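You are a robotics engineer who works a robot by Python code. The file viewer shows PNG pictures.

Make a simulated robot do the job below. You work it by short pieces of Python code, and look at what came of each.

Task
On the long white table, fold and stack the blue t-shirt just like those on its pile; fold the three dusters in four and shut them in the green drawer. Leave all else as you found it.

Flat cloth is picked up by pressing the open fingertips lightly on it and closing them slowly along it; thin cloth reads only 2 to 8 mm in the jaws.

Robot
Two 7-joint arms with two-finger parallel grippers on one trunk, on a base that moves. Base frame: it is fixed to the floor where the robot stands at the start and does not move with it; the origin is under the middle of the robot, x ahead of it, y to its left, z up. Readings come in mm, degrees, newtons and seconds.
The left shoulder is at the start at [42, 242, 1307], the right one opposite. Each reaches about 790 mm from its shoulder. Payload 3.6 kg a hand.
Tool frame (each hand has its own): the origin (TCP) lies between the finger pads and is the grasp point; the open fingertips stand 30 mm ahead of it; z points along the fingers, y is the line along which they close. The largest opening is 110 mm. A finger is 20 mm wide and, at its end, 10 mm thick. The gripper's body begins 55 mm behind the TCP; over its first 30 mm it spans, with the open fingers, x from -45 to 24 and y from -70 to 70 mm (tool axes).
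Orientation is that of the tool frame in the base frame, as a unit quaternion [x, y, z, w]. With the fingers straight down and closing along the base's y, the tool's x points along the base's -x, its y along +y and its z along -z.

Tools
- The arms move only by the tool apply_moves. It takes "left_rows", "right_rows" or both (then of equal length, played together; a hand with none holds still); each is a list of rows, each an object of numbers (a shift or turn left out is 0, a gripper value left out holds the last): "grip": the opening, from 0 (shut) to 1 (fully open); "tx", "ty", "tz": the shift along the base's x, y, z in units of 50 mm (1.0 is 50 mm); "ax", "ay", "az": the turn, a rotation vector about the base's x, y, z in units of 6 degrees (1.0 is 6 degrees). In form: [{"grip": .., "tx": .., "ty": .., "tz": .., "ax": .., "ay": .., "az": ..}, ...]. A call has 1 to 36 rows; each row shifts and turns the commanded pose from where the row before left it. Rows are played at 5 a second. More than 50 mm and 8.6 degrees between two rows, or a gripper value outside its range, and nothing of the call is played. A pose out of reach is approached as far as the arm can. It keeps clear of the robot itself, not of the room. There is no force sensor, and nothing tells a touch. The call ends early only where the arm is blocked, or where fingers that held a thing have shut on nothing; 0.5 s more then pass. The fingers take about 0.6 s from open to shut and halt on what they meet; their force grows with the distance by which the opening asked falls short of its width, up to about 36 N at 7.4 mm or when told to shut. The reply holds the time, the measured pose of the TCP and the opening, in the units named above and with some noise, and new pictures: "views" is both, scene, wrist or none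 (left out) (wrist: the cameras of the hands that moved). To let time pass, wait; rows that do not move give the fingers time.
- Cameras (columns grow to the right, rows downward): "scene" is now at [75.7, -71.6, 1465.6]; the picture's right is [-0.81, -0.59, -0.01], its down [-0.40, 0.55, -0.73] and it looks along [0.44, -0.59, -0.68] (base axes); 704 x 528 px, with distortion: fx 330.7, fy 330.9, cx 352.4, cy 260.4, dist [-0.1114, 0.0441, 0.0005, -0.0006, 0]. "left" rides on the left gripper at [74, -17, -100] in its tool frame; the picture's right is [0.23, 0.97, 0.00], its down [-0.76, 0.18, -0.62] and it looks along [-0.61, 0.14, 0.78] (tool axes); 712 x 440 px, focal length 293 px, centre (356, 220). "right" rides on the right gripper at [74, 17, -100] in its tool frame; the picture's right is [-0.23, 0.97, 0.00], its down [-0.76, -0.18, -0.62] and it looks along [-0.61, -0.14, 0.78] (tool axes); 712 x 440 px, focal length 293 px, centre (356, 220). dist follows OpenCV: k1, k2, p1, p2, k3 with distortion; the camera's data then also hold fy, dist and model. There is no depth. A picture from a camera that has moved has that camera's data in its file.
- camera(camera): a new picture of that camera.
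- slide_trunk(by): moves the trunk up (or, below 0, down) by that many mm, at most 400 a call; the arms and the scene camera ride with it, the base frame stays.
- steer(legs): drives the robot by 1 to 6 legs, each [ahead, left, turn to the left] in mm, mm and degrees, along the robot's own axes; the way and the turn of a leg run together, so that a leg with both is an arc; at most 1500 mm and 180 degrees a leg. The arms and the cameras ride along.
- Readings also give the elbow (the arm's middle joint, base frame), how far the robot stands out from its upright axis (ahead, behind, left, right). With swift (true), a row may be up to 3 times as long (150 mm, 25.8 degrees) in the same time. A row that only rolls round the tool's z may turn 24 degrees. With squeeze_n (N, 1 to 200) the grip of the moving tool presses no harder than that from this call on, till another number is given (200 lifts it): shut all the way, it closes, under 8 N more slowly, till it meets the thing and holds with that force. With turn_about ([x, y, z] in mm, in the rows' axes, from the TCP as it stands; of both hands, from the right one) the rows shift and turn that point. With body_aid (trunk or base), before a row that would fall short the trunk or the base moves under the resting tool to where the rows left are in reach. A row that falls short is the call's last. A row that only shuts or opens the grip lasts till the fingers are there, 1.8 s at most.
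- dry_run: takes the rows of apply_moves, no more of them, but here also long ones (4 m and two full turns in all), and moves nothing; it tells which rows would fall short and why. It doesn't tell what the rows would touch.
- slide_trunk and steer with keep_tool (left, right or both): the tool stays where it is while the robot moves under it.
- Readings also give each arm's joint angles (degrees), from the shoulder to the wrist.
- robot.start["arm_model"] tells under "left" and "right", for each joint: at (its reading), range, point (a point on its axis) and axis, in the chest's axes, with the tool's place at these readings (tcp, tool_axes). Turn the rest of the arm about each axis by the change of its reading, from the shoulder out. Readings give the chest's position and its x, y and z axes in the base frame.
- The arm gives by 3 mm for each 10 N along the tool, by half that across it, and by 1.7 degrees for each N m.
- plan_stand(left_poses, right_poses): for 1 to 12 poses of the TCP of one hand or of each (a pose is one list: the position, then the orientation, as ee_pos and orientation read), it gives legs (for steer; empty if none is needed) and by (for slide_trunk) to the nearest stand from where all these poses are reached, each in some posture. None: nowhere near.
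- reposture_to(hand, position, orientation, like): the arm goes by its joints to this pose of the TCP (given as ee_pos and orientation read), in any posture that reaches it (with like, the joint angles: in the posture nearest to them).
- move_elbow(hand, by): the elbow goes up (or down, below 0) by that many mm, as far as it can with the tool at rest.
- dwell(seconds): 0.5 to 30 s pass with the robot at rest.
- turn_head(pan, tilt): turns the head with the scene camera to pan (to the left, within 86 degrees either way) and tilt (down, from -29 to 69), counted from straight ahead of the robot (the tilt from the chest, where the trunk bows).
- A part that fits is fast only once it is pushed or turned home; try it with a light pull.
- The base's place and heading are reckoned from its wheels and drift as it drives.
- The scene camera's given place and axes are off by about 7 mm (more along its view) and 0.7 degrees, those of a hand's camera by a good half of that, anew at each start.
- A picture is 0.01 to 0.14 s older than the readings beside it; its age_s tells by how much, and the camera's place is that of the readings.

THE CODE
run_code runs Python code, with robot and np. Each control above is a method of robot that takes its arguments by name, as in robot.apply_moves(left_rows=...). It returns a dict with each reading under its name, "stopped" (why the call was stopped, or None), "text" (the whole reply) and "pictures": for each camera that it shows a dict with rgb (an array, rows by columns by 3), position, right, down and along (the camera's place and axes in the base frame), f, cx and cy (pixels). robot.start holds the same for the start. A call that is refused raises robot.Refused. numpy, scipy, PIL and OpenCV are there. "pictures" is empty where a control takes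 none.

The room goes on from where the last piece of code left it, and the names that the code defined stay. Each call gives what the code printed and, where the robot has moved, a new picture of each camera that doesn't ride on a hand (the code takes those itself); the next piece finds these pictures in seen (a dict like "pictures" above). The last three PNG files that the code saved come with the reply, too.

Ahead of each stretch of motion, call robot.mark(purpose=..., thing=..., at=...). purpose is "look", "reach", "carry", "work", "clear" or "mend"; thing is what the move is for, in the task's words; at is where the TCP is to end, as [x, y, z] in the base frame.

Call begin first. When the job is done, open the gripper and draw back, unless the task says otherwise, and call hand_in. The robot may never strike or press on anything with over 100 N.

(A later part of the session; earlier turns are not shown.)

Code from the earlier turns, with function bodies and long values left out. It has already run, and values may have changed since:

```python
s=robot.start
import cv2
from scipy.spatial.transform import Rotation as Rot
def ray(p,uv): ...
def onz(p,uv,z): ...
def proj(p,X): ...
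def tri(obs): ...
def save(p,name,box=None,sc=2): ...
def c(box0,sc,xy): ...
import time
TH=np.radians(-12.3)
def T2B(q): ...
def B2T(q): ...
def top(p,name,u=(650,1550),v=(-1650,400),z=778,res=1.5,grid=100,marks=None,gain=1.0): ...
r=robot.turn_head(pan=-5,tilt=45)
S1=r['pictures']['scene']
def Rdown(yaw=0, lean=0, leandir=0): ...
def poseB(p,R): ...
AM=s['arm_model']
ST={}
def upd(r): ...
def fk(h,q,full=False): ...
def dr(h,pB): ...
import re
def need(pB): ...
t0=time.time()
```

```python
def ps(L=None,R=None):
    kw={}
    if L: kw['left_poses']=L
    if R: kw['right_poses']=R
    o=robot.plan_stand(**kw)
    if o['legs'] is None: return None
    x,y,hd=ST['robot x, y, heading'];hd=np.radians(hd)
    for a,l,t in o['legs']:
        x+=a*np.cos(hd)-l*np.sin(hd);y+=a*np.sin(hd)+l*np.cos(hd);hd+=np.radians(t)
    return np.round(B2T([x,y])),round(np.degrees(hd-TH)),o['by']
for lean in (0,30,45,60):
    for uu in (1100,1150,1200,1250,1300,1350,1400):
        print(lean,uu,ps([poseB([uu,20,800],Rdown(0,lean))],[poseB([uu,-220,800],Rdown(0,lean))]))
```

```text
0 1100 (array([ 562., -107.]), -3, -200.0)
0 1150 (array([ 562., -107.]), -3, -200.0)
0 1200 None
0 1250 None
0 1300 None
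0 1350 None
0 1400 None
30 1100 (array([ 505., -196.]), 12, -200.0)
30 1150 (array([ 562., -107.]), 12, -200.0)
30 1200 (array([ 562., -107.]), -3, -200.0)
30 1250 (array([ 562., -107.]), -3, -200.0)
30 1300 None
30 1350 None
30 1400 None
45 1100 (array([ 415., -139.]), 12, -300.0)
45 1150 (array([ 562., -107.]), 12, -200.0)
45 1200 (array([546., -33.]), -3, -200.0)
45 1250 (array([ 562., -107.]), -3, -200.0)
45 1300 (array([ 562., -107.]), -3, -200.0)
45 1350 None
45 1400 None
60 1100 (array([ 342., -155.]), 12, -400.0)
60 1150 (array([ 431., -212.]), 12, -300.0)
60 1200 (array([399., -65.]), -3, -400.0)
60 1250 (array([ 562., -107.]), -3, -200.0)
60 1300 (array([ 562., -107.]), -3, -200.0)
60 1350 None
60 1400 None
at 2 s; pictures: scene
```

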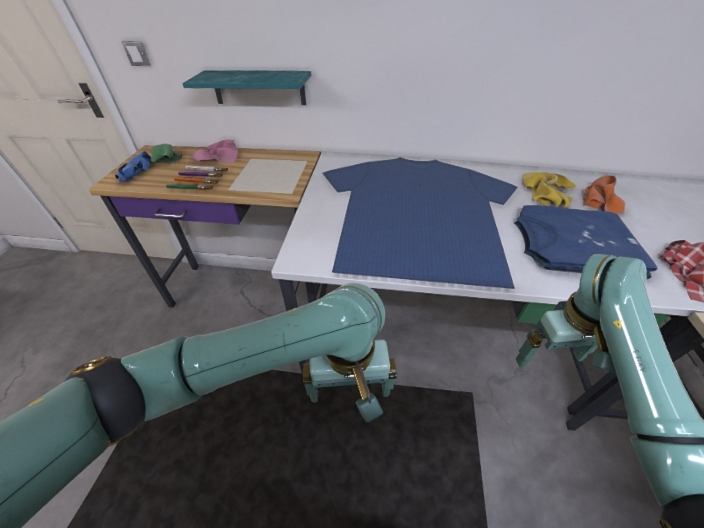

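```python
for lean in (0,15,30):
    L=[poseB([1285,240,805],Rdown(0,lean)),poseB([1285,40,1000],Rdown(0,lean)),poseB([1285,-160,820],Rdown(0,lean))]
    R=[poseB([775,125,805],Rdown(0)),poseB([775,40,900],Rdown(0)),poseB([775,-45,820],Rdown(0))]
    print('left fold',lean,ps(L,R))
    R=[poseB([1285,-440,805],Rdown(0,lean)),poseB([1285,-240,1000],Rdown(0,lean)),poseB([1285,-40,820],Rdown(0,lean))]
    L=[poseB([775,-325,805],Rdown(0)),poseB([775,-240,900],Rdown(0)),poseB([775,-155,820],Rdown(0))]
    print('right fold',lean,ps(L,R))
top(S1,'a.png',u=(650,1550),v=(-1000,400),res=1.0)
top(S1,'b.png',u=(750,1200),v=(-900,-350),z=820,res=0.5,gain=1.4)
```

```text
left fold 0 None
right fold 0 None
left fold 15 None
right fold 15 None
left fold 30 None
right fold 30 None
at 2 s; pictures: scene, a.png, b.png
```

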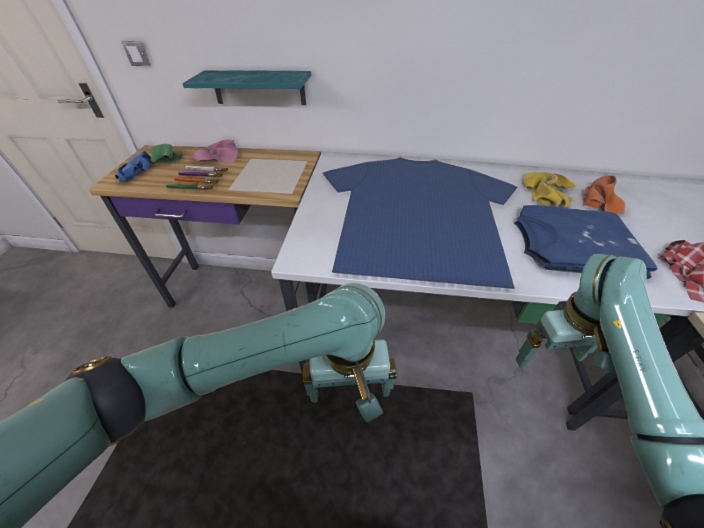

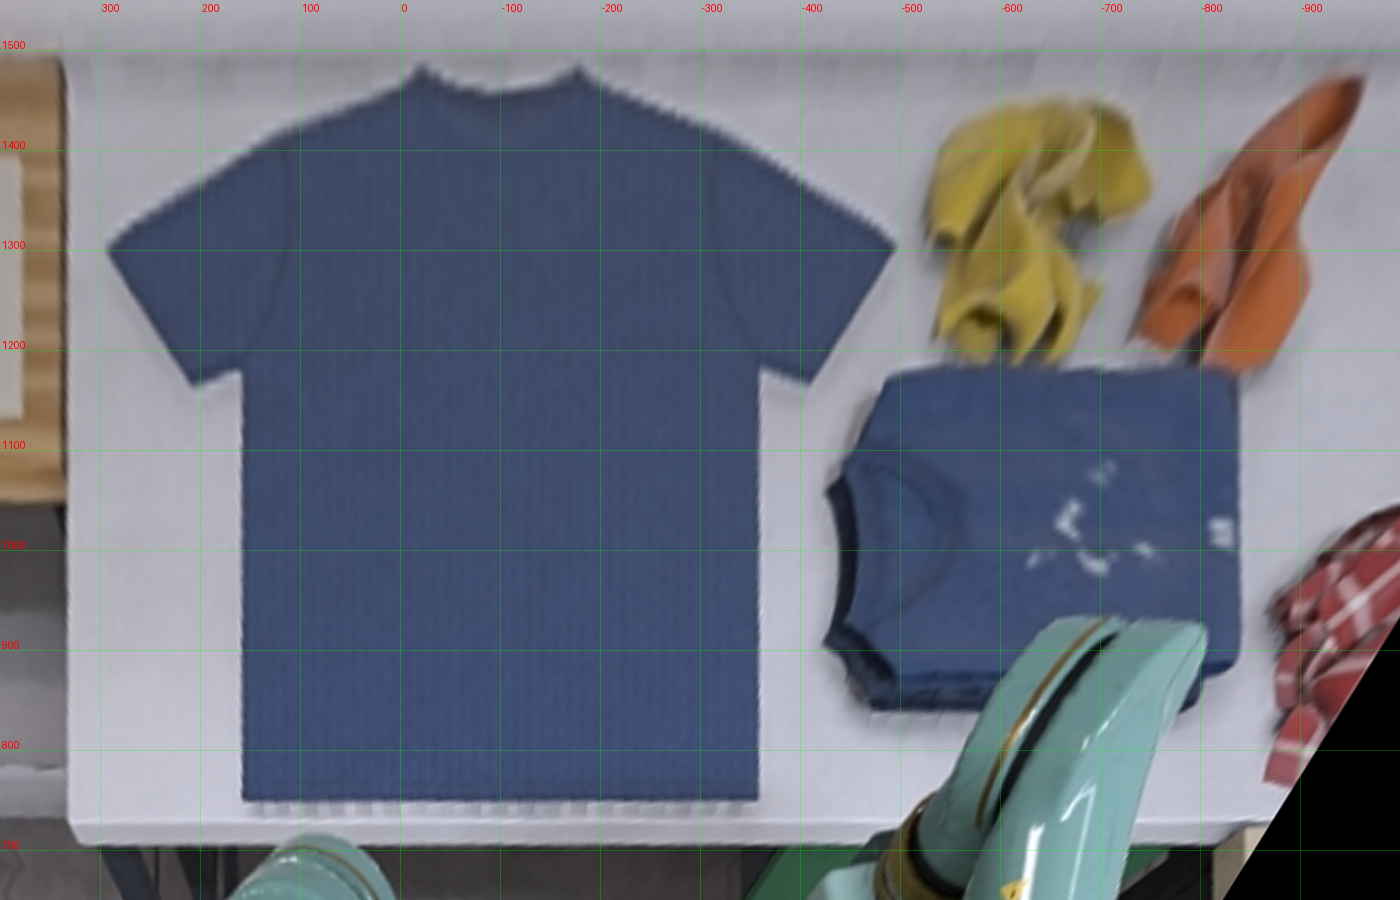

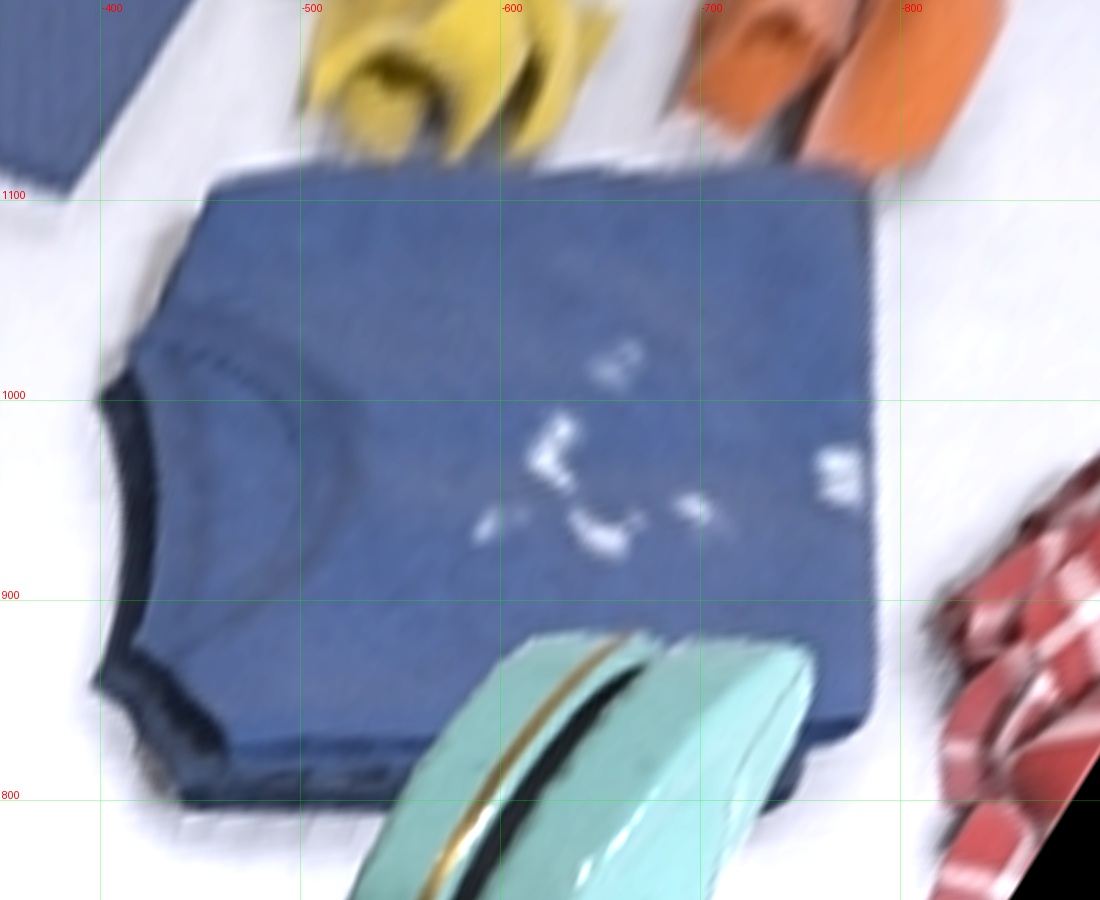

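```python
t0=time.time()
for lean in (20,40):
  for uu in (1240,1285):
    L=[poseB([uu,240,805],Rdown(0,lean)),poseB([uu,40,950],Rdown(0,lean)),poseB([uu,-160,820],Rdown(0,lean))]
    print('far only',lean,uu,ps(L,None))
    for nl in (0,-20,-40):
        R=[poseB([775,125,805],Rdown(0,nl)),poseB([775,-45,820],Rdown(0,nl))]
        print('   near lean',nl,ps(L,R))
print(time.time()-t0)
```

```text
far only 20 1240 (array([546., -33.]), -48, -200.0)
   near lean 0 None
   near lean -20 None
   near lean -40 None
far only 20 1285 (array([546., -33.]), -48, -200.0)
   near lean 0 None
   near lean -20 None
   near lean -40 None
far only 40 1240 (array([ 562., -107.]), -18, -200.0)
   near lean 0 None
   near lean -20 None
   near lean -40 None
far only 40 1285 (array([473., -49.]), -48, -300.0)
   near lean 0 None
   near lean -20 None
   near lean -40 None
2.1459667682647705
at 2 s; pictures: scene
```

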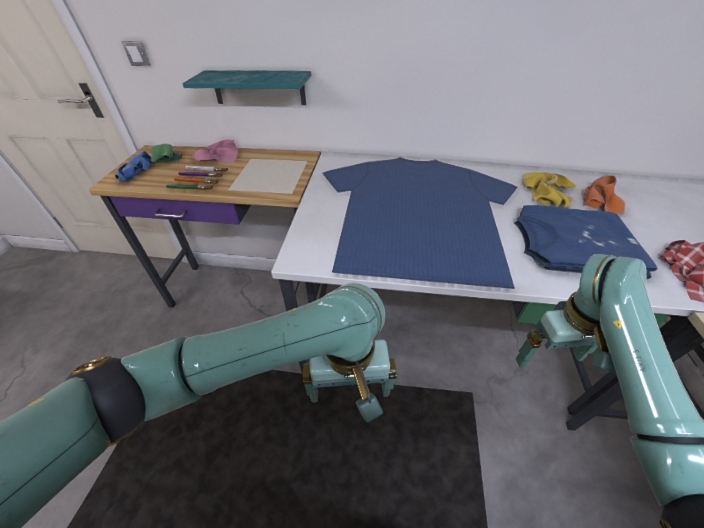

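```python
t0=time.time()
for un in (850,900,950,1000):
  for lean,ld in ((30,0),(30,-30),(45,0)):
    uu=1270
    L=[poseB([uu,240,805],Rdown(0,lean)),poseB([uu,40,950],Rdown(0,lean)),poseB([uu,-160,820],Rdown(0,lean,ld))]
    L2=[poseB([uu,-440,805],Rdown(0,lean)),poseB([uu,-240,950],Rdown(0,lean)),poseB([uu,-40,820],Rdown(0,lean,-ld))]
    out=[]
    for yaw in (0,180):
        R=[poseB([un,125,805],Rdown(yaw,0)),poseB([un,-45,820],Rdown(yaw,0))]
        R2=[poseB([un,-325,805],Rdown(yaw,0)),poseB([un,-155,820],Rdown(yaw,0))]
        out.append((ps(L,R),ps(R2,L2)))
    print(un,lean,ld,out)
print(time.time()-t0)
```

```text
850 30 0 [(None, None), (None, None)]
850 30 -30 [(None, None), (None, None)]
850 45 0 [(None, None), (None, None)]
900 30 0 [(None, None), (None, None)]
900 30 -30 [(None, None), (None, None)]
900 45 0 [(None, None), (None, None)]
950 30 0 [(None, None), (None, None)]
950 30 -30 [(None, None), (None, None)]
950 45 0 [(None, None), (None, None)]
1000 30 0 [(None, None), (None, None)]
1000 30 -30 [(None, None), (None, None)]
1000 45 0 [(None, None), (None, None)]
6.607874155044556
at 2 s; pictures: scene
```

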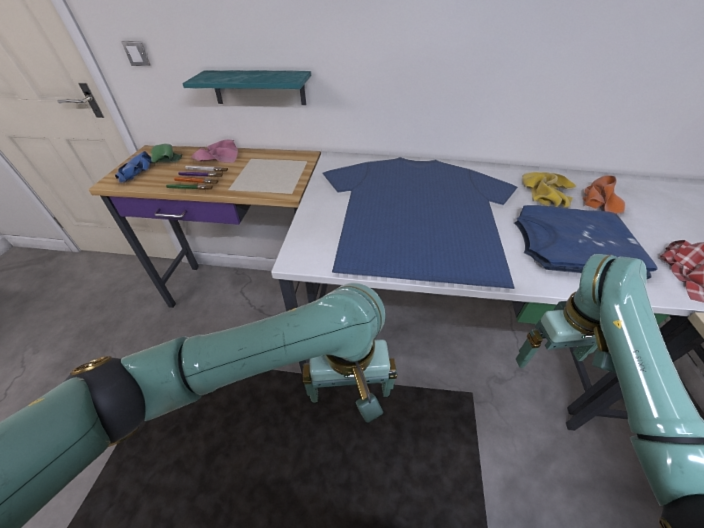

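```python
t0=time.time()
def drp(h,pB,RB=None):
    d=(np.array(pB)-np.array(ST[h+'_ee_pos']))/50
    row=dict(tx=d[0],ty=d[1],tz=d[2])
    if RB is not None:
        rv=np.degrees((RB*Rot.from_quat(ST[h+'_orientation']).inv()).as_rotvec())/6
        row.update(ax=rv[0],ay=rv[1],az=rv[2])
    return robot.dry_run(**{h+'_rows':[row]})['text']
for x in (150,200,250,300,350,450):
    o=[]
    for y in (-400,-300,-200,-100,0,100,200,300):
        t=drp('left',[x,-y,1000])
        o.append('ok' if 'every row' in t else ('P ' if 'posture' in t and 'no clear' not in t else '--'))
    print(x,o)
print(drp('left',[200,-100,1000]));print(drp('left',[300,-200,1000]));print(drp('left',[200,100,1000]))
print(time.time()-t0)
```

```text
150 ['--', '--', '--', '--', '--', '--', '--', '--']
200 ['ok', '--', '--', '--', '--', '--', '--', '--']
250 ['ok', 'ok', 'ok', 'ok', '--', 'ok', 'ok', '--']
300 ['ok', 'ok', 'ok', 'ok', 'ok', 'ok', 'ok', '--']
350 ['ok', 'ok', 'ok', 'ok', 'ok', 'ok', '--', '--']
450 ['ok', 'ok', 'ok', 'ok', 'ok', 'ok', '--', '--']
left hand would fall short: row 1 (row 1: the arm would meet the robot's body; short by 36.0 mm and 0.0 degrees; the last pose is in reach with the trunk moved by 50.0 mm; with body_aid the robot looks for a place from which the rows are in reach)
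every row is in reach
left hand would fall short: row 1 (row 1: the arm would meet the robot's body; short by 65.0 mm and 0.0 degrees; the last pose is in reach with the trunk moved by 100.0 mm; with body_aid the robot looks for a place from which the rows are in reach)
5.183038234710693
at 2 s; pictures: scene
```

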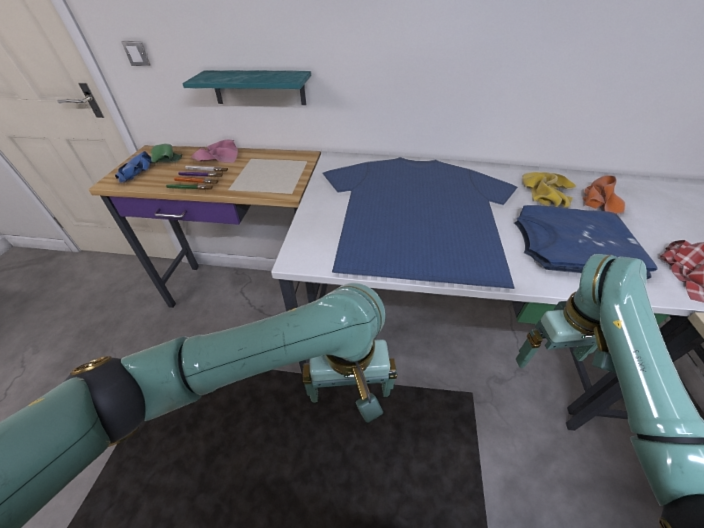

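```python
for vv in (-700,-600,-500,-400,-300,0,75,150,225,300,375,450):
    o=[]
    for uu in (1120,1160,1200):
        o.append(ps([poseB([uu,vv+330,830],Rdown(0,10))],[poseB([uu,vv-330,830],Rdown(0,10))]))
    print(vv,o)
```

```text
-700 [(array([ 569., -489.]), 12, -200.0), (array([ 569., -489.]), -3, -200.0), None]
-600 [(array([ 569., -489.]), 12, -200.0), (array([ 569., -489.]), 12, -200.0), (array([ 569., -489.]), -3, -200.0)]
-500 [(array([ 569., -489.]), 12, -200.0), (array([ 569., -489.]), -3, -200.0), (array([ 569., -489.]), -3, -200.0)]
-400 [(array([ 553., -416.]), -3, -200.0), (array([ 569., -489.]), -3, -200.0), (array([ 569., -489.]), -3, -200.0)]
-300 [(array([ 537., -342.]), -3, -200.0), (array([ 610., -326.]), -3, -100.0), (array([ 610., -326.]), -3, -100.0)]
0 [(array([546., -33.]), -3, -200.0), (array([619., -17.]), -3, -100.0), (array([619., -17.]), -3, -100.0)]
75 [(array([530.,  40.]), -3, -200.0), (array([619., -17.]), -3, -100.0), (array([619., -17.]), -3, -100.0)]
150 [(array([603.,  56.]), -3, -100.0), (array([603.,  56.]), -3, -100.0), (array([603.,  56.]), -3, -100.0)]
225 [(array([603.,  56.]), -3, -100.0), (array([785., 633.]), -3, -300.0), (array([785., 633.]), -3, -300.0)]
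300 [(array([507., 496.]), 12, -400.0), (array([785., 633.]), 12, -300.0), (array([785., 633.]), -3, -300.0)]
375 [(array([507., 496.]), 12, -400.0), (array([638., 601.]), 12, -300.0), (array([711., 617.]), 12, -200.0)]
450 [(array([507., 496.]), 12, -400.0), (array([565., 585.]), 12, -300.0), (array([638., 601.]), 12, -300.0)]
at 2 s; pictures: scene
```

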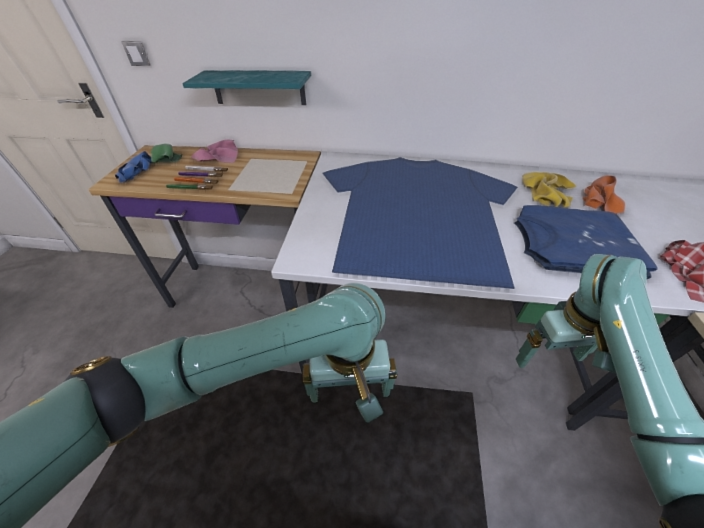

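```python
robot.mark(purpose='reach',thing='blue t-shirt',at=ST['right_ee_pos'])
r=upd(robot.slide_trunk(by=-200,keep_tool='both'));print(r['text'])
```

```text
time: 3.6
left_ee_pos: [344.2, -18.4, 937.9]
left_orientation: [0.002, 1.0, 0.0, 0.003]
left_gripper_width: 110.0
left_joint angles: [69.0, 9.5, -78.7, 108.4, 112.5, -130.6, 140.2]
left_elbow: [343.1, 265.1, 1066.1]
right_ee_pos: [376.4, -398.7, 936.3]
right_orientation: [-0.004, 1.0, 0.004, 0.001]
right_gripper_width: 110.0
right_joint angles: [17.5, 46.2, 1.0, 115.5, 159.5, 163.9, 125.5]
right_elbow: [131.8, -466.9, 1001.9]
right hand out of reach, approached as far as the arm can: row 1
trunk travel left (down, up): [-322.0, 441.0]
robot x, y, heading: [1.4, 1.1, 0.0]
stands out: [440.0, 280.0, 320.0, 540.0]
chest position: [33.0, -0.0, 1213.8]
chest axes: [[0.9933, 0.0, -0.1158], [0.0, 1.0, 0.0001], [0.1158, -0.0001, 0.9933]]
head pan, tilt: [-5.0, 45.0]
at 4 s; pictures: scene
```

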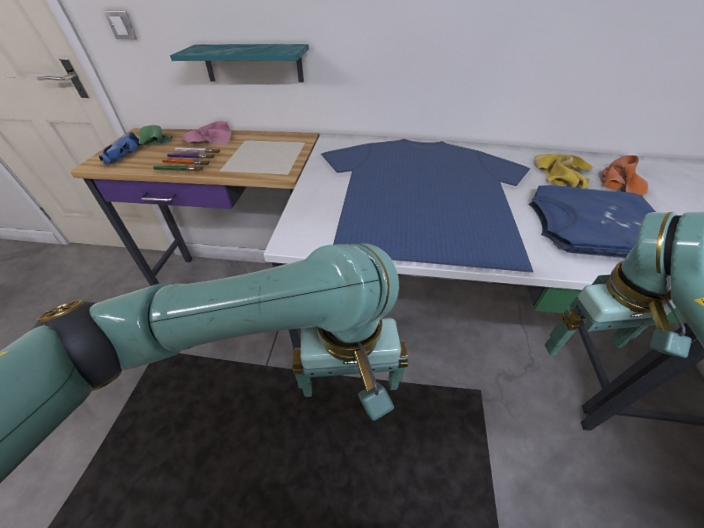

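```python
S2=seen['scene']
def rod(a,t):
    K=np.array([[0,-a[2],a[1]],[a[2],0,-a[0]],[-a[1],a[0],0]]);return np.eye(3)+np.sin(t)*K+(1-np.cos(t))*K@K
MD={h:dict(ax=np.array([np.array(a)/np.linalg.norm(a) for a in AM[h]['axis']]),pt=np.array(AM[h]['point']),at=np.array(AM[h]['at']),rg=np.array(AM[h]['range']),tcp=np.array(AM[h]['tcp']),R=np.array(AM[h]['tool_axes']).T) for h in AM}
def fk(h,q,full=False):
    m=MD[h];R=np.eye(3);t=np.zeros(3);P=np.zeros((7,3));A=np.zeros((7,3))
    for i in range(7):
        a=m['ax'][i];p=m['pt'][i];P[i]=R@p+t;A[i]=R@a
        Ri=rod(a,np.radians(q[i]-m['at'][i]));t=R@(p-Ri@p)+t;R=R@Ri
    return (R@m['tcp']+t,R@m['R'],P,A) if full else (R@m['tcp']+t,R@m['R'])
def ik(h,p,R,q0,it=60,mar=3):
    m=MD[h];q=np.array(q0,float);lo=m['rg'][:,0]+mar;hi=m['rg'][:,1]-mar;lo[3]=14
    for k in range(it):
        x,Rc,P,A=fk(h,q,True)
        e=np.r_[p-x,200*cv2.Rodrigues(R@Rc.T)[0].ravel()]
        if np.linalg.norm(e)<0.5: break
        J=np.r_[np.cross(A,x-P).T,200*A.T]
        n=np.linalg.norm(e);e2=e*min(1,80/n);w=np.ones(7)
        for _ in range(3):
            Jw=J*w;dq=np.degrees(w*(Jw.T@np.linalg.solve(Jw@Jw.T+100*np.eye(6),e2)))
            bad=((q>=hi-1e-6)&(dq>0))|((q<=lo+1e-6)&(dq<0))
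            if not bad.any(): break
            w[bad]=0
        q=np.clip(q+dq,lo,hi)
    return q,np.linalg.norm(e)
def stand():
    x,y,hd=ST['robot x, y, heading'];return np.r_[B2T([x,y]),hd-np.degrees(TH)]
def virt(pT,RT,sd):
    # pose (table frame) seen from stand sd -> equivalent base-frame pose for where the robot stands now
    x,y,hd=ST['robot x, y, heading']
    Rz=Rot.from_euler('z',hd-sd[2],degrees=True)
    return Rz.apply(np.array(pT,float)-[sd[0],sd[1],0])+[x,y,0],Rz*RT
def tochest(pB,RB):
    C=np.array(ST['chest axes']);return C@(pB-np.array(ST['chest position'])),C@RB.as_matrix()
def rows_for(h,poses):
    p=np.array(ST[h+'_ee_pos']);R=Rot.from_quat(ST[h+'_orientation']);rows=[]
    for pB,RB in poses:
        d=(pB-p)/50;rv=np.degrees((RB*R.inv()).as_rotvec())/6
        rows.append(dict(tx=d[0],ty=d[1],tz=d[2],ax=rv[0],ay=rv[1],az=rv[2]));p,R=pB,RB
    return rows
def vdry(sd,**kw):
    return robot.dry_run(**{h+'_rows':rows_for(h,[virt(p,R,sd) for p,R in ps_]) for h,ps_ in kw.items()})['text']
def reach(h,pT,RT,sd,q0=None):
    p,R=tochest(*virt(pT,RT,sd));return ik(h,p,R,ST[h+'_joint angles'] if q0 is None else q0)
# left fold, right hand far
for sd in [(600,-100,50),(600,-150,55),(600,-200,55),(600,-200,70),(600,-270,55)]:
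    o=[]
    for lean,yaw in((15,30),(30,30),(45,30),(45,45),(55,45)):
        q,e=reach('right',[1265,235,805],Rdown(yaw,lean,yaw),sd);o.append(round(e))
    print(sd,'far start err',o)
    for yaw in (0,90,180):
      for nm,pt in(('start',[780,125,808]),('end',[780,-45,820])):
        print('    near',nm,yaw,vdry(sd,left=[(pt,Rdown(yaw))])[:150])
```

```text
(600, -100, 50) far start err [13, 0, 0, 0, 7]
    near start 0 every row is in reach
    near end 0 left hand would fall short: row 1 (row 1: the arm would meet the robot's body; short by 137.0 mm and 29.0 degrees; the last pose is in reach with the 
    near start 90 every row is in reach
    near end 90 left hand would fall short: row 1 (row 1: joint 2, 7 at its end (1 is at the shoulder); short by 79.0 mm and 13.0 degrees; the last pose is in reach w
    near start 180 left hand would fall short: row 1 (row 1: joint 2, 3, 7 at its end (1 is at the shoulder); short by 73.0 mm and 65.0 degrees; another posture of the a
    near end 180 left hand would fall short: row 1 (row 1: joint 2, 7 at its end (1 is at the shoulder); short by 147.0 mm and 81.0 degrees; the last pose is in reach 
(600, -150, 55) far start err [24, 6, 0, 0, 1]
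    near start 0 every row is in reach
    near end 0 left hand would fall short: row 1 (row 1: the arm would meet the robot's body; short by 85.0 mm and 23.0 degrees; the last pose is in reach with the t
    near start 90 every row is in reach
    near end 90 left hand would fall short: row 1 (row 1: joint 2, 7 at its end (1 is at the shoulder); short by 46.0 mm and 8.0 degrees; the last pose is in reach wi
    near start 180 left hand would fall short: row 1 (row 1: joint 3, 7 at its end (1 is at the shoulder); short by 62.0 mm and 57.0 degrees; another posture of the arm 
    near end 180 left hand would fall short: row 1 (row 1: joint 2, 7 at its end (1 is at the shoulder); short by 122.0 mm and 74.0 degrees; the last pose is in reach 
(600, -200, 55) far start err [73, 85, 61, 2, 0]
    near start 0 every row is in reach
    near end 0 every row is in reach
    near start 90 every row is in reach
    near end 90 left hand would fall short: row 1 (row 1: joint 2, 7 at its end (1 is at the shoulder); short by 20.0 mm and 4.0 degrees; the last pose is in reach wi
    near start 180 left hand would fall short: row 1 (row 1: joint 3, 7 at its end (1 is at the shoulder); short by 64.0 mm and 55.0 degrees; another posture of the arm 
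    near end 180 left hand would fall short: row 1 (row 1: joint 2, 7 at its end (1 is at the shoulder); short by 94.0 mm and 70.0 degrees; another posture of the arm 
(600, -200, 70) far start err [10, 0, 0, 0, 3]
    near start 0 every row is in reach
    near end 0 every row is in reach
    near start 90 every row is in reach
    near end 90 every row is in reach
    near start 180 left hand would fall short: row 1 (row 1: joint 2, 3, 7 at its end (1 is at the shoulder); short by 43.0 mm and 34.0 degrees; another posture of the a
    near end 180 left hand would fall short: row 1 (row 1: joint 2, 7 at its end (1 is at the shoulder); short by 112.0 mm and 60.0 degrees; another posture of the arm
(600, -270, 55) far start err [117, 130, 92, 51, 45]
    near start 0 every row is in reach
    near end 0 every row is in reach
    near start 90 every row is in reach
    near end 90 every row is in reach
    near start 180 left hand would fall short: row 1 (row 1: joint 3, 7 at its end (1 is at the shoulder); short by 69.0 mm and 48.0 degrees; another posture of the arm 
    near end 180 left hand would fall short: row 1 (row 1: joint 2, 7 at its end (1 is at the shoulder); short by 64.0 mm and 60.0 degrees; another posture of the arm
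at 4 s; pictures: scene
```

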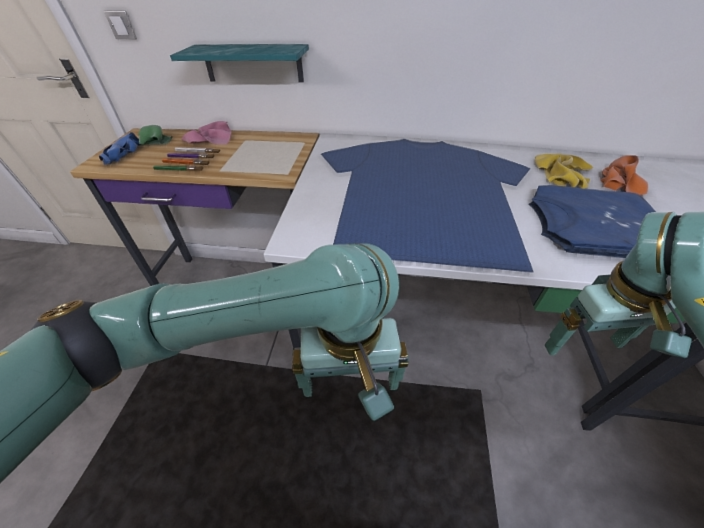

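```python
for lean in (30,40):
  for un in (780,820):
    R=[poseB([1265,235,805],Rdown(30,lean,30)),poseB([1265,40,960],Rdown(0,10,30)),poseB([1265,-155,820],Rdown(-30,30,60))]
    L=[poseB([un,125,808],Rdown(0)),poseB([un,-45,825],Rdown(0))]
    print(lean,un,'left fold',ps(L,R))
    L=[poseB([1265,-435,805],Rdown(-30,lean,-30)),poseB([1265,-240,960],Rdown(0,10,-30)),poseB([1265,-45,820],Rdown(30,30,-60))]
    R=[poseB([un,-325,808],Rdown(0)),poseB([un,-155,825],Rdown(0))]
    print(lean,un,'right fold',ps(L,R))
for uu in (1300,1340,1380,1420):
    print(uu,ps(None,[poseB([uu,-100,808],Rdown(30,10,30))]),ps([poseB([uu,-100,808],Rdown(-30,10,-30))],None))
```

```text
30 780 left fold (array([ 578., -180.]), 72, 0.0)
30 780 right fold None
30 820 left fold None
30 820 right fold None
40 780 left fold (array([ 578., -180.]), 72, 0.0)
40 780 right fold None
40 820 left fold None
40 820 right fold None
1300 (array([619., -17.]), 42, 0.0) (array([ 562., -107.]), -48, -100.0)
1340 (array([ 578., -180.]), 72, -100.0) (array([ 578., -180.]), -48, -100.0)
1380 (array([ 578., -180.]), 72, -100.0) (array([ 578., -180.]), -48, -100.0)
1420 (array([ 578., -180.]), 72, -100.0) None
at 4 s; pictures: scene
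```

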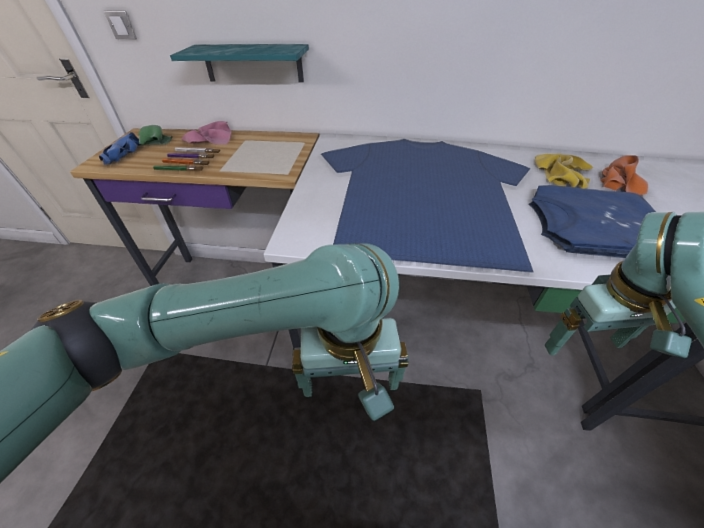

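```python
def leg_to(sd,fr=None):
    c_=stand() if fr is None else np.array(fr,float);th=np.radians(sd[2]-c_[2]);a=np.radians(c_[2])
    d=np.array([[np.cos(a),np.sin(a)],[-np.sin(a),np.cos(a)]])@(np.array(sd[:2],float)-c_[:2])
    if abs(th)>1e-4:
        V=np.array([[np.sin(th),-(1-np.cos(th))],[1-np.cos(th),np.sin(th)]])/th;d=np.linalg.solve(V,d)
    return [float(d[0]),float(d[1]),float(np.degrees(th))]
top(S2,'b.png',u=(750,1200),v=(-900,-350),z=822,res=0.5,gain=1.4)
robot.mark(purpose='reach',thing='blue t-shirt',at=list(T2B([1000,60,937])))
lg=leg_to((470,-180,72));print(lg)
r=upd(robot.steer(legs=[lg]));print(r['text']);print(stand())
S3=r['pictures']['scene']
```

```text
[236.45051921855216, -470.0909324304288, 59.7]
time: 7.0
left_ee_pos: [602.7, 26.4, 936.7]
left_orientation: [-0.508, 0.861, 0.0, 0.001]
left_gripper_width: 110.0
left_joint angles: [69.4, 9.5, -79.6, 110.1, 112.6, -130.5, 142.1]
left_elbow: [352.0, 159.9, 1067.8]
right_ee_pos: [951.1, -127.5, 934.9]
right_orientation: [-0.512, 0.859, 0.004, -0.003]
right_gripper_width: 110.0
right_joint angles: [15.4, 46.4, 2.9, 117.5, 159.7, 164.2, 125.7]
right_elbow: [890.0, -384.1, 1000.9]
trunk travel left (down, up): [-325.0, 438.0]
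robot x, y, heading: [423.3, -269.3, 61.3]
stands out: [440.0, 310.0, 320.0, 550.0]
chest position: [441.8, -228.5, 1214.1]
chest axes: [[0.476, 0.8702, -0.127], [-0.8773, 0.48, 0.0004], [0.0613, 0.1113, 0.9919]]
head pan, tilt: [-5.0, 45.0]
cut short: leg 1
[ 471.  -172.9   73.6]
at 7 s; pictures: scene, b.png
```

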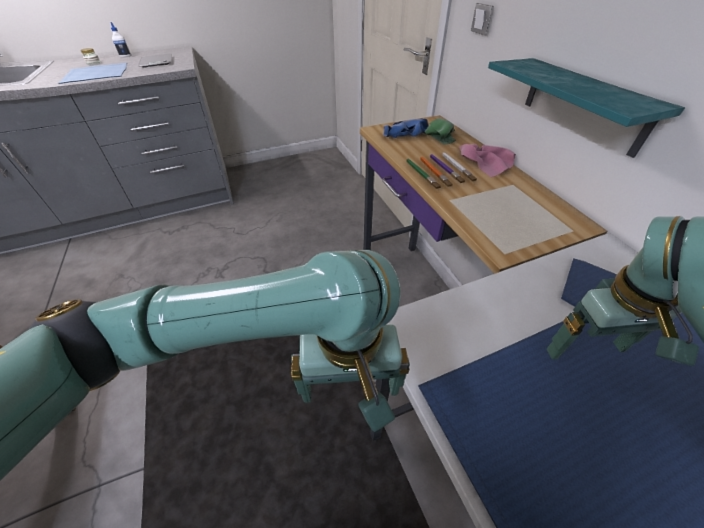

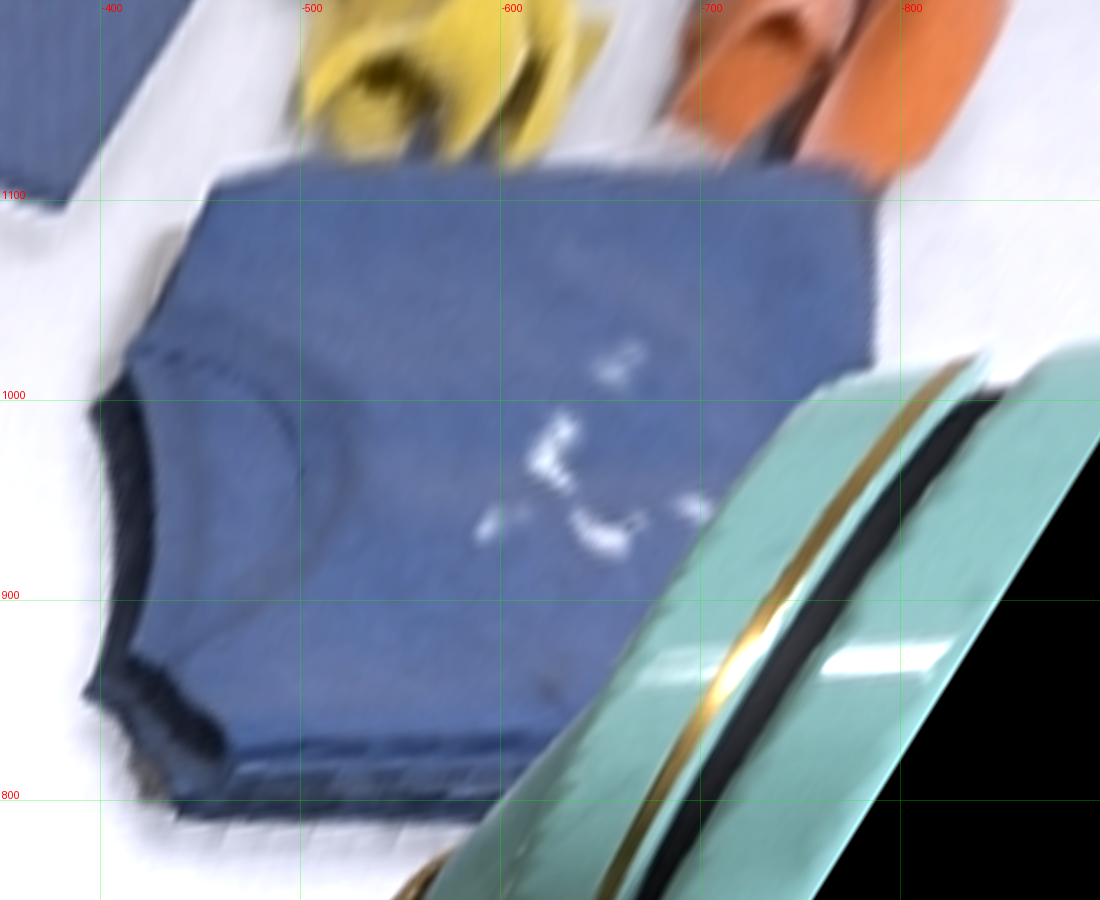

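```python
print(r['stopped'],[k for k in r])
top(S3,'a.png',u=(650,1550),v=(-500,400),res=1.0,gain=1.3)
def cam(n): return robot.camera(camera=n)['pictures'][n]
L3=cam('left');R3=cam('right')
save(L3,'l.png');save(R3,'r.png')
```

```text
None ['stopped', 'text', 'time', 'left_ee_pos', 'left_orientation', 'left_gripper_width', 'left_joint angles', 'left_elbow', 'right_ee_pos', 'right_orientation', 'right_gripper_width', 'right_joint angles', 'right_elbow', 'trunk travel left (down, up)', 'robot x, y, heading', 'stands out', 'chest position', 'chest axes', 'head pan, tilt', 'cut short', 'pictures']
at 7 s; pictures: a.png, l.png, r.png
```

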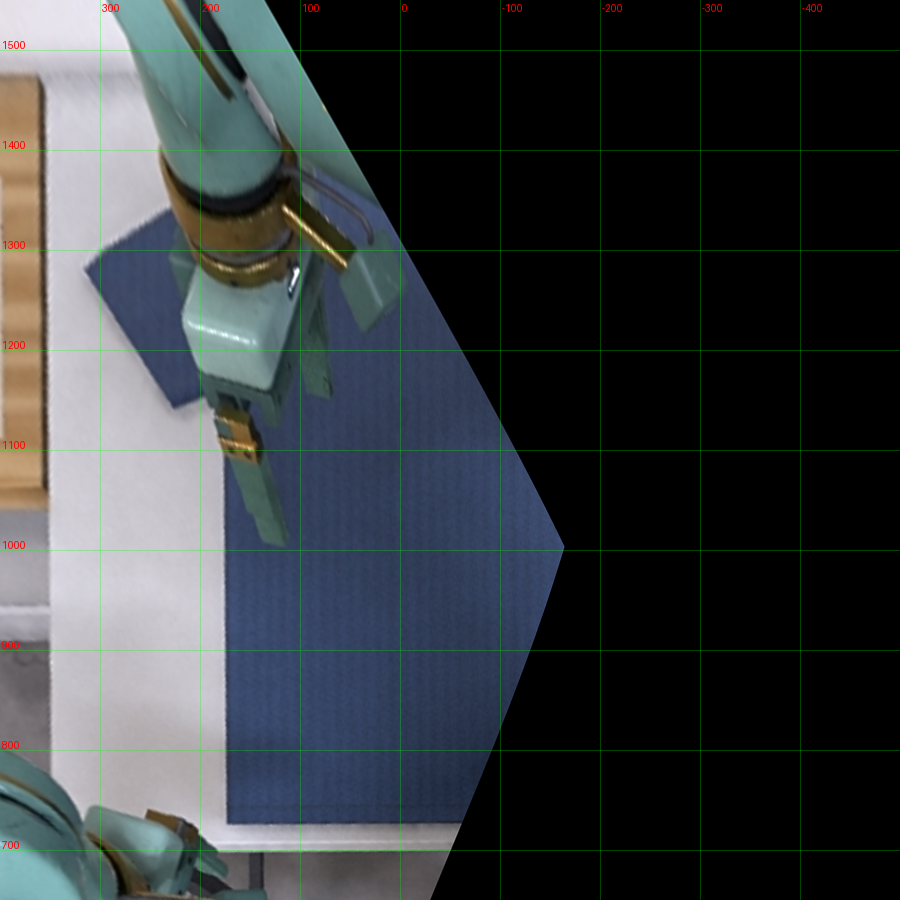

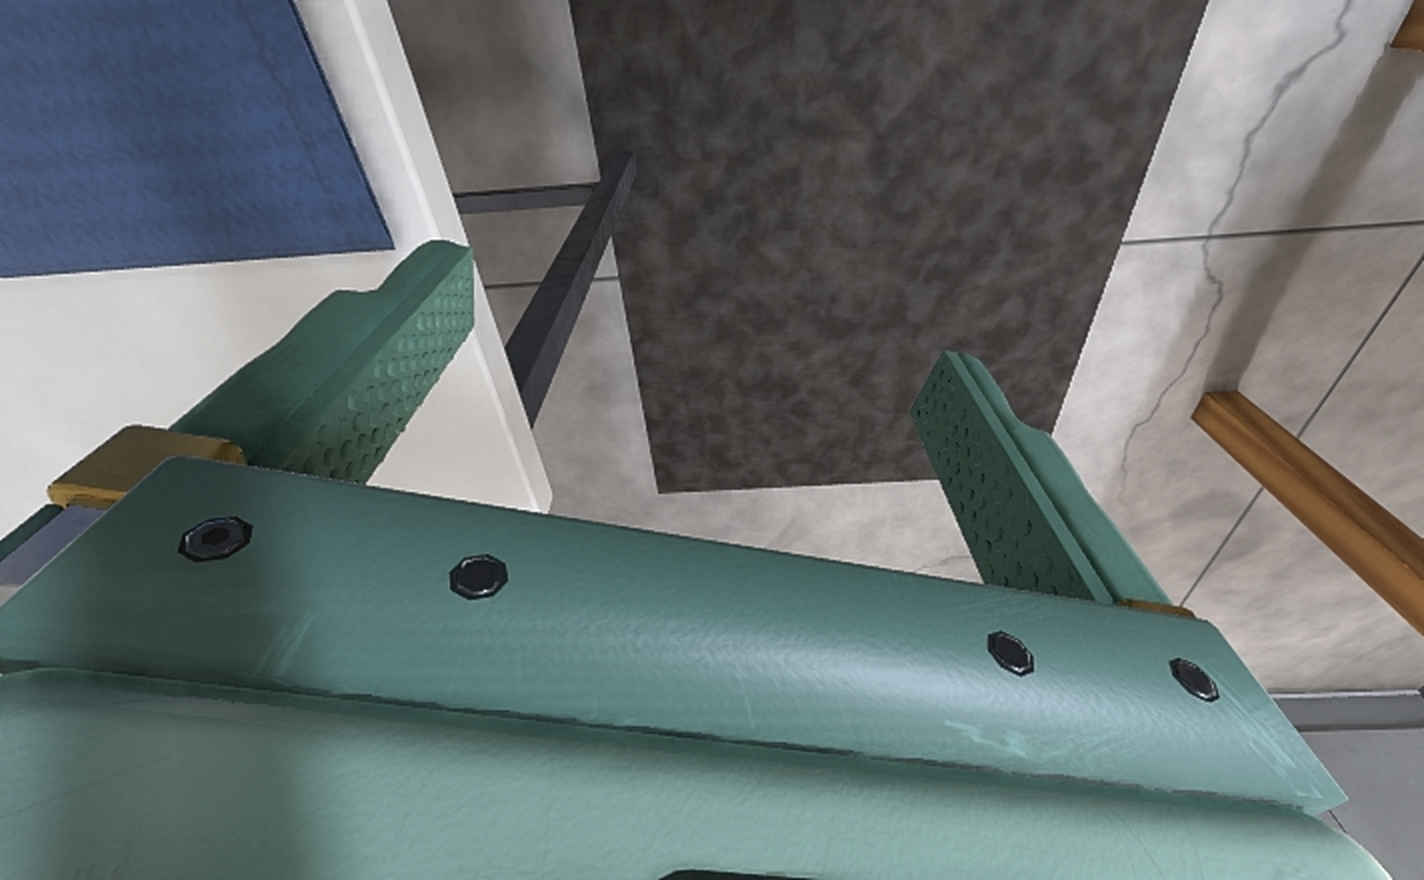

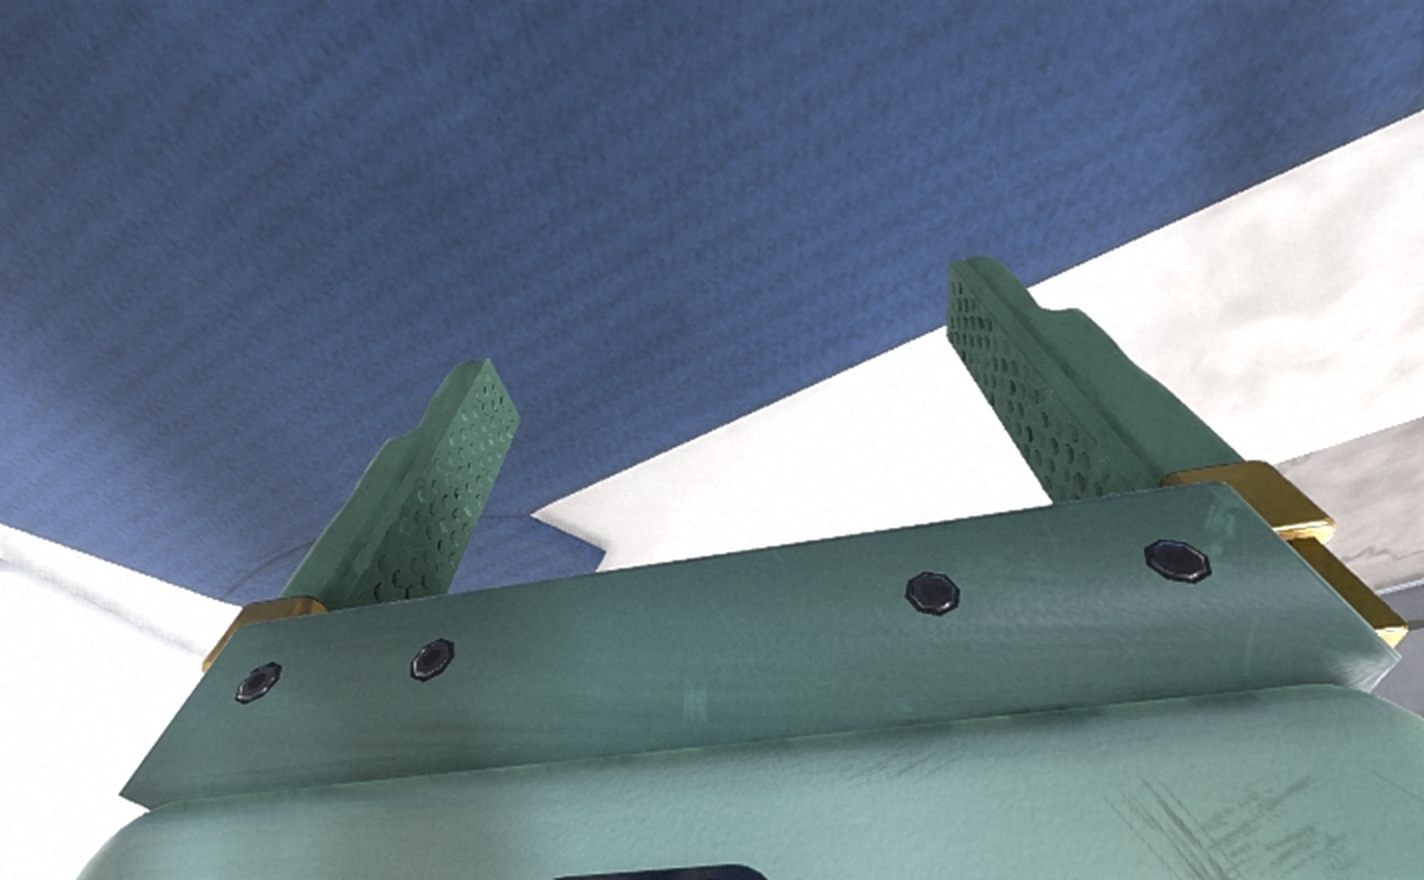

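```python
def blue(p):
    a=p['rgb'].astype(float);return (a[...,2]-a[...,0])/(a.sum(2)+30)
def subc(p,uv,w=5):
    g=cv2.cvtColor(p['rgb'],cv2.COLOR_RGB2GRAY).astype(np.float32)
    return cv2.cornerSubPix(g,np.array([[uv]],np.float32),(w,w),(-1,-1),(3,50,0.01))[0,0]
a=subc(L3,(196.5,124));b=subc(S3,(419,385),4);print(a,b)
X,e=tri([(L3,a),(S3,b)]);print('hem',B2T(X),e)
a2=subc(R3,(302,275.5),4);b2=subc(S3,(561,298),4);print(a2,b2)
X,e=tri([(R3,a2),(S3,b2)]);print('sleeve low',B2T(X),e)
for z in (770,778,786,794):
    print(z,'L hem',B2T(onz(L3,a,z))[0],'L edge',B2T(onz(L3,(0,138.5),z))[0],'S hem',B2T(onz(S3,b,z))[0],'R edge',B2T(onz(R3,(711,54),z))[0],'R pit',B2T(onz(R3,subc(R3,(265.5,257.5),4),z))[0],'R sl',B2T(onz(R3,a2,z))[0],'S sl',B2T(onz(S3,b2,z))[0])
```

```text
[196.5 124. ] [417.5 385.3]
hem [722.1 166.4 787.9] [3.3, 3.3]
[302.9 275.6] [560.4 298.1]
sleeve low [1100.5  210.1  812.1] [3.1, 3.1]
770 L hem [731.8 169.  770. ] L edge [924.6 171.3 770. ] S hem [728.7 176.  770. ] R edge [689.6 188.4 770. ] R pit [1151.9  191.2  770. ] R sl [1130.2  243.9  770. ] S sl [1149.4  230.3  770. ]
778 L hem [727.2 166.3 778. ] L edge [914.2 168.5 778. ] S hem [725.9 173.3 778. ] R edge [696.6 183.  778. ] R pit [1144.9  185.8  778. ] R sl [1123.8  236.9  778. ] S sl [1140.9  226.9  778. ]
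786 L hem [722.6 163.6 786. ] L edge [903.9 165.7 786. ] S hem [723.1 170.6 786. ] R edge [703.6 177.7 786. ] R pit [1137.9  180.4  786. ] R sl [1117.5  229.9  786. ] S sl [1132.5  223.4  786. ]
794 L hem [718.  160.9 794. ] L edge [893.5 163.  794. ] S hem [720.3 167.8 794. ] R edge [710.6 172.4 794. ] R pit [1131.  175.  794.] R sl [1111.2  222.9  794. ] S sl [1124.  220.  794.]
at 7 s; pictures: none, as the robot has not moved
```

```python
ZT=786
print(stand())
R=[poseB([1240,255,812],Rdown(30,30,30)),poseB([1240,55,960],Rdown(0,10,30)),poseB([1240,-140,825],Rdown(-30,30,60))]
L=[poseB([745,135,815],Rdown(0)),poseB([745,-30,830],Rdown(0))]
print(ps(L,R))
for uu in (1300,1340,1380,1420):
    print(uu,ps(None,[poseB([uu,-100,808],Rdown(30,10,30))]))
for sd in [(560,-165,72),(555,-185,76),(570,-190,72)]:
    print(sd)
    for yaw in (0,45,60,90):
        print('  near',yaw,vdry(sd,left=[([745,135,815],Rdown(yaw)),([745,55,890],Rdown(yaw)),([745,-30,830],Rdown(yaw))])[:160])
    for lean,yaw in ((20,30),(30,30),(30,45),(40,30),(30,60)):
        print('  far',lean,yaw,vdry(sd,right=[([1240,255,900],Rdown(yaw,lean,yaw)),([1240,255,812],Rdown(yaw,lean,yaw))])[:160])
```

```text
[ 471.  -172.9   73.6]
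(array([ 594., -287.]), 89, -100.0)
1300 (array([ 615., -215.]), 74, 0.0)
1340 (array([585., -50.]), 74, -100.0)
1380 (array([585., -50.]), 74, -100.0)
1420 (array([585., -50.]), 74, -100.0)
(560, -165, 72)
  near 0 left hand would fall short: row 3 (row 3: the arm would meet the robot's body; short by 40.0 mm and 0.0 degrees; the last pose is in reach with the trunk moved 
  near 45 left hand would fall short: row 3 (row 3: the arm would meet the robot's body; short by 84.0 mm and 0.0 degrees; the last pose is in reach with the trunk moved 
  near 60 every row is in reach
  near 90 every row is in reach
  far 20 30 every row is in reach
  far 30 30 every row is in reach
  far 30 45 every row is in reach
  far 40 30 every row is in reach
  far 30 60 every row is in reach
(555, -185, 76)
  near 0 every row is in reach
  near 45 every row is in reach
  near 60 every row is in reach
  near 90 every row is in reach
  far 20 30 every row is in reach
  far 30 30 every row is in reach
  far 30 45 every row is in reach
  far 40 30 every row is in reach
  far 30 60 every row is in reach
(570, -190, 72)
  near 0 every row is in reach
  near 45 left hand would fall short: row 3 (row 3: the arm would meet the robot's body; short by 39.0 mm and 0.0 degrees; the last pose is in reach with the trunk moved 
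  near 60 every row is in reach
  near 90 every row is in reach
  far 20 30 every row is in reach
  far 30 30 every row is in reach
  far 30 45 every row is in reach
  far 40 30 every row is in reach
  far 30 60 every row is in reach
at 7 s; pictures: scene
```

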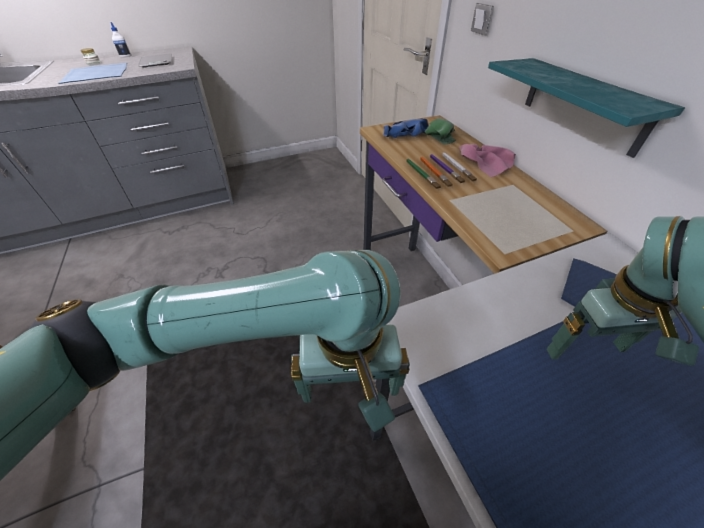

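```python
robot.mark(purpose='reach',thing='blue t-shirt',at=list(T2B([1080,40,937])))
lg=leg_to((582,-212,78));print(lg)
r=upd(robot.steer(legs=[lg]));print(r['text']);print(stand())
robot.mark(purpose='look',thing='blue t-shirt',at=ST['right_ee_pos'])
r=upd(robot.turn_head(pan=-42,tilt=45))
S4=r['pictures']['scene'];L4=cam('left');R4=cam('right')
save(L4,'l.png');save(R4,'r.png');save(S4,'a.png')
```

```text
[-10.625837144633916, -117.26438574278502, 4.400000000000006]
time: 8.7
left_ee_pos: [679.2, -22.4, 936.7]
left_orientation: [-0.541, 0.841, 0.001, 0.001]
left_gripper_width: 110.0
left_joint angles: [69.4, 9.5, -79.6, 110.1, 112.6, -130.5, 142.1]
left_elbow: [418.9, 92.0, 1068.1]
right_ee_pos: [1038.5, -149.4, 934.8]
right_orientation: [-0.545, 0.839, 0.004, -0.004]
right_gripper_width: 110.0
right_joint angles: [15.4, 46.4, 2.9, 117.5, 159.7, 164.2, 125.7]
right_elbow: [996.8, -409.9, 1001.1]
trunk travel left (down, up): [-325.0, 438.0]
robot x, y, heading: [520.4, -328.3, 65.8]
stands out: [440.0, 310.0, 320.0, 550.0]
chest position: [538.5, -288.7, 1214.2]
chest axes: [[0.4084, 0.904, -0.1267], [-0.9113, 0.4118, 0.0009], [0.053, 0.1151, 0.9919]]
head pan, tilt: [-5.1, 45.0]
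[ 578.4 -209.9   78.1]
at 10 s; pictures: scene, l.png, r.png, a.png
```

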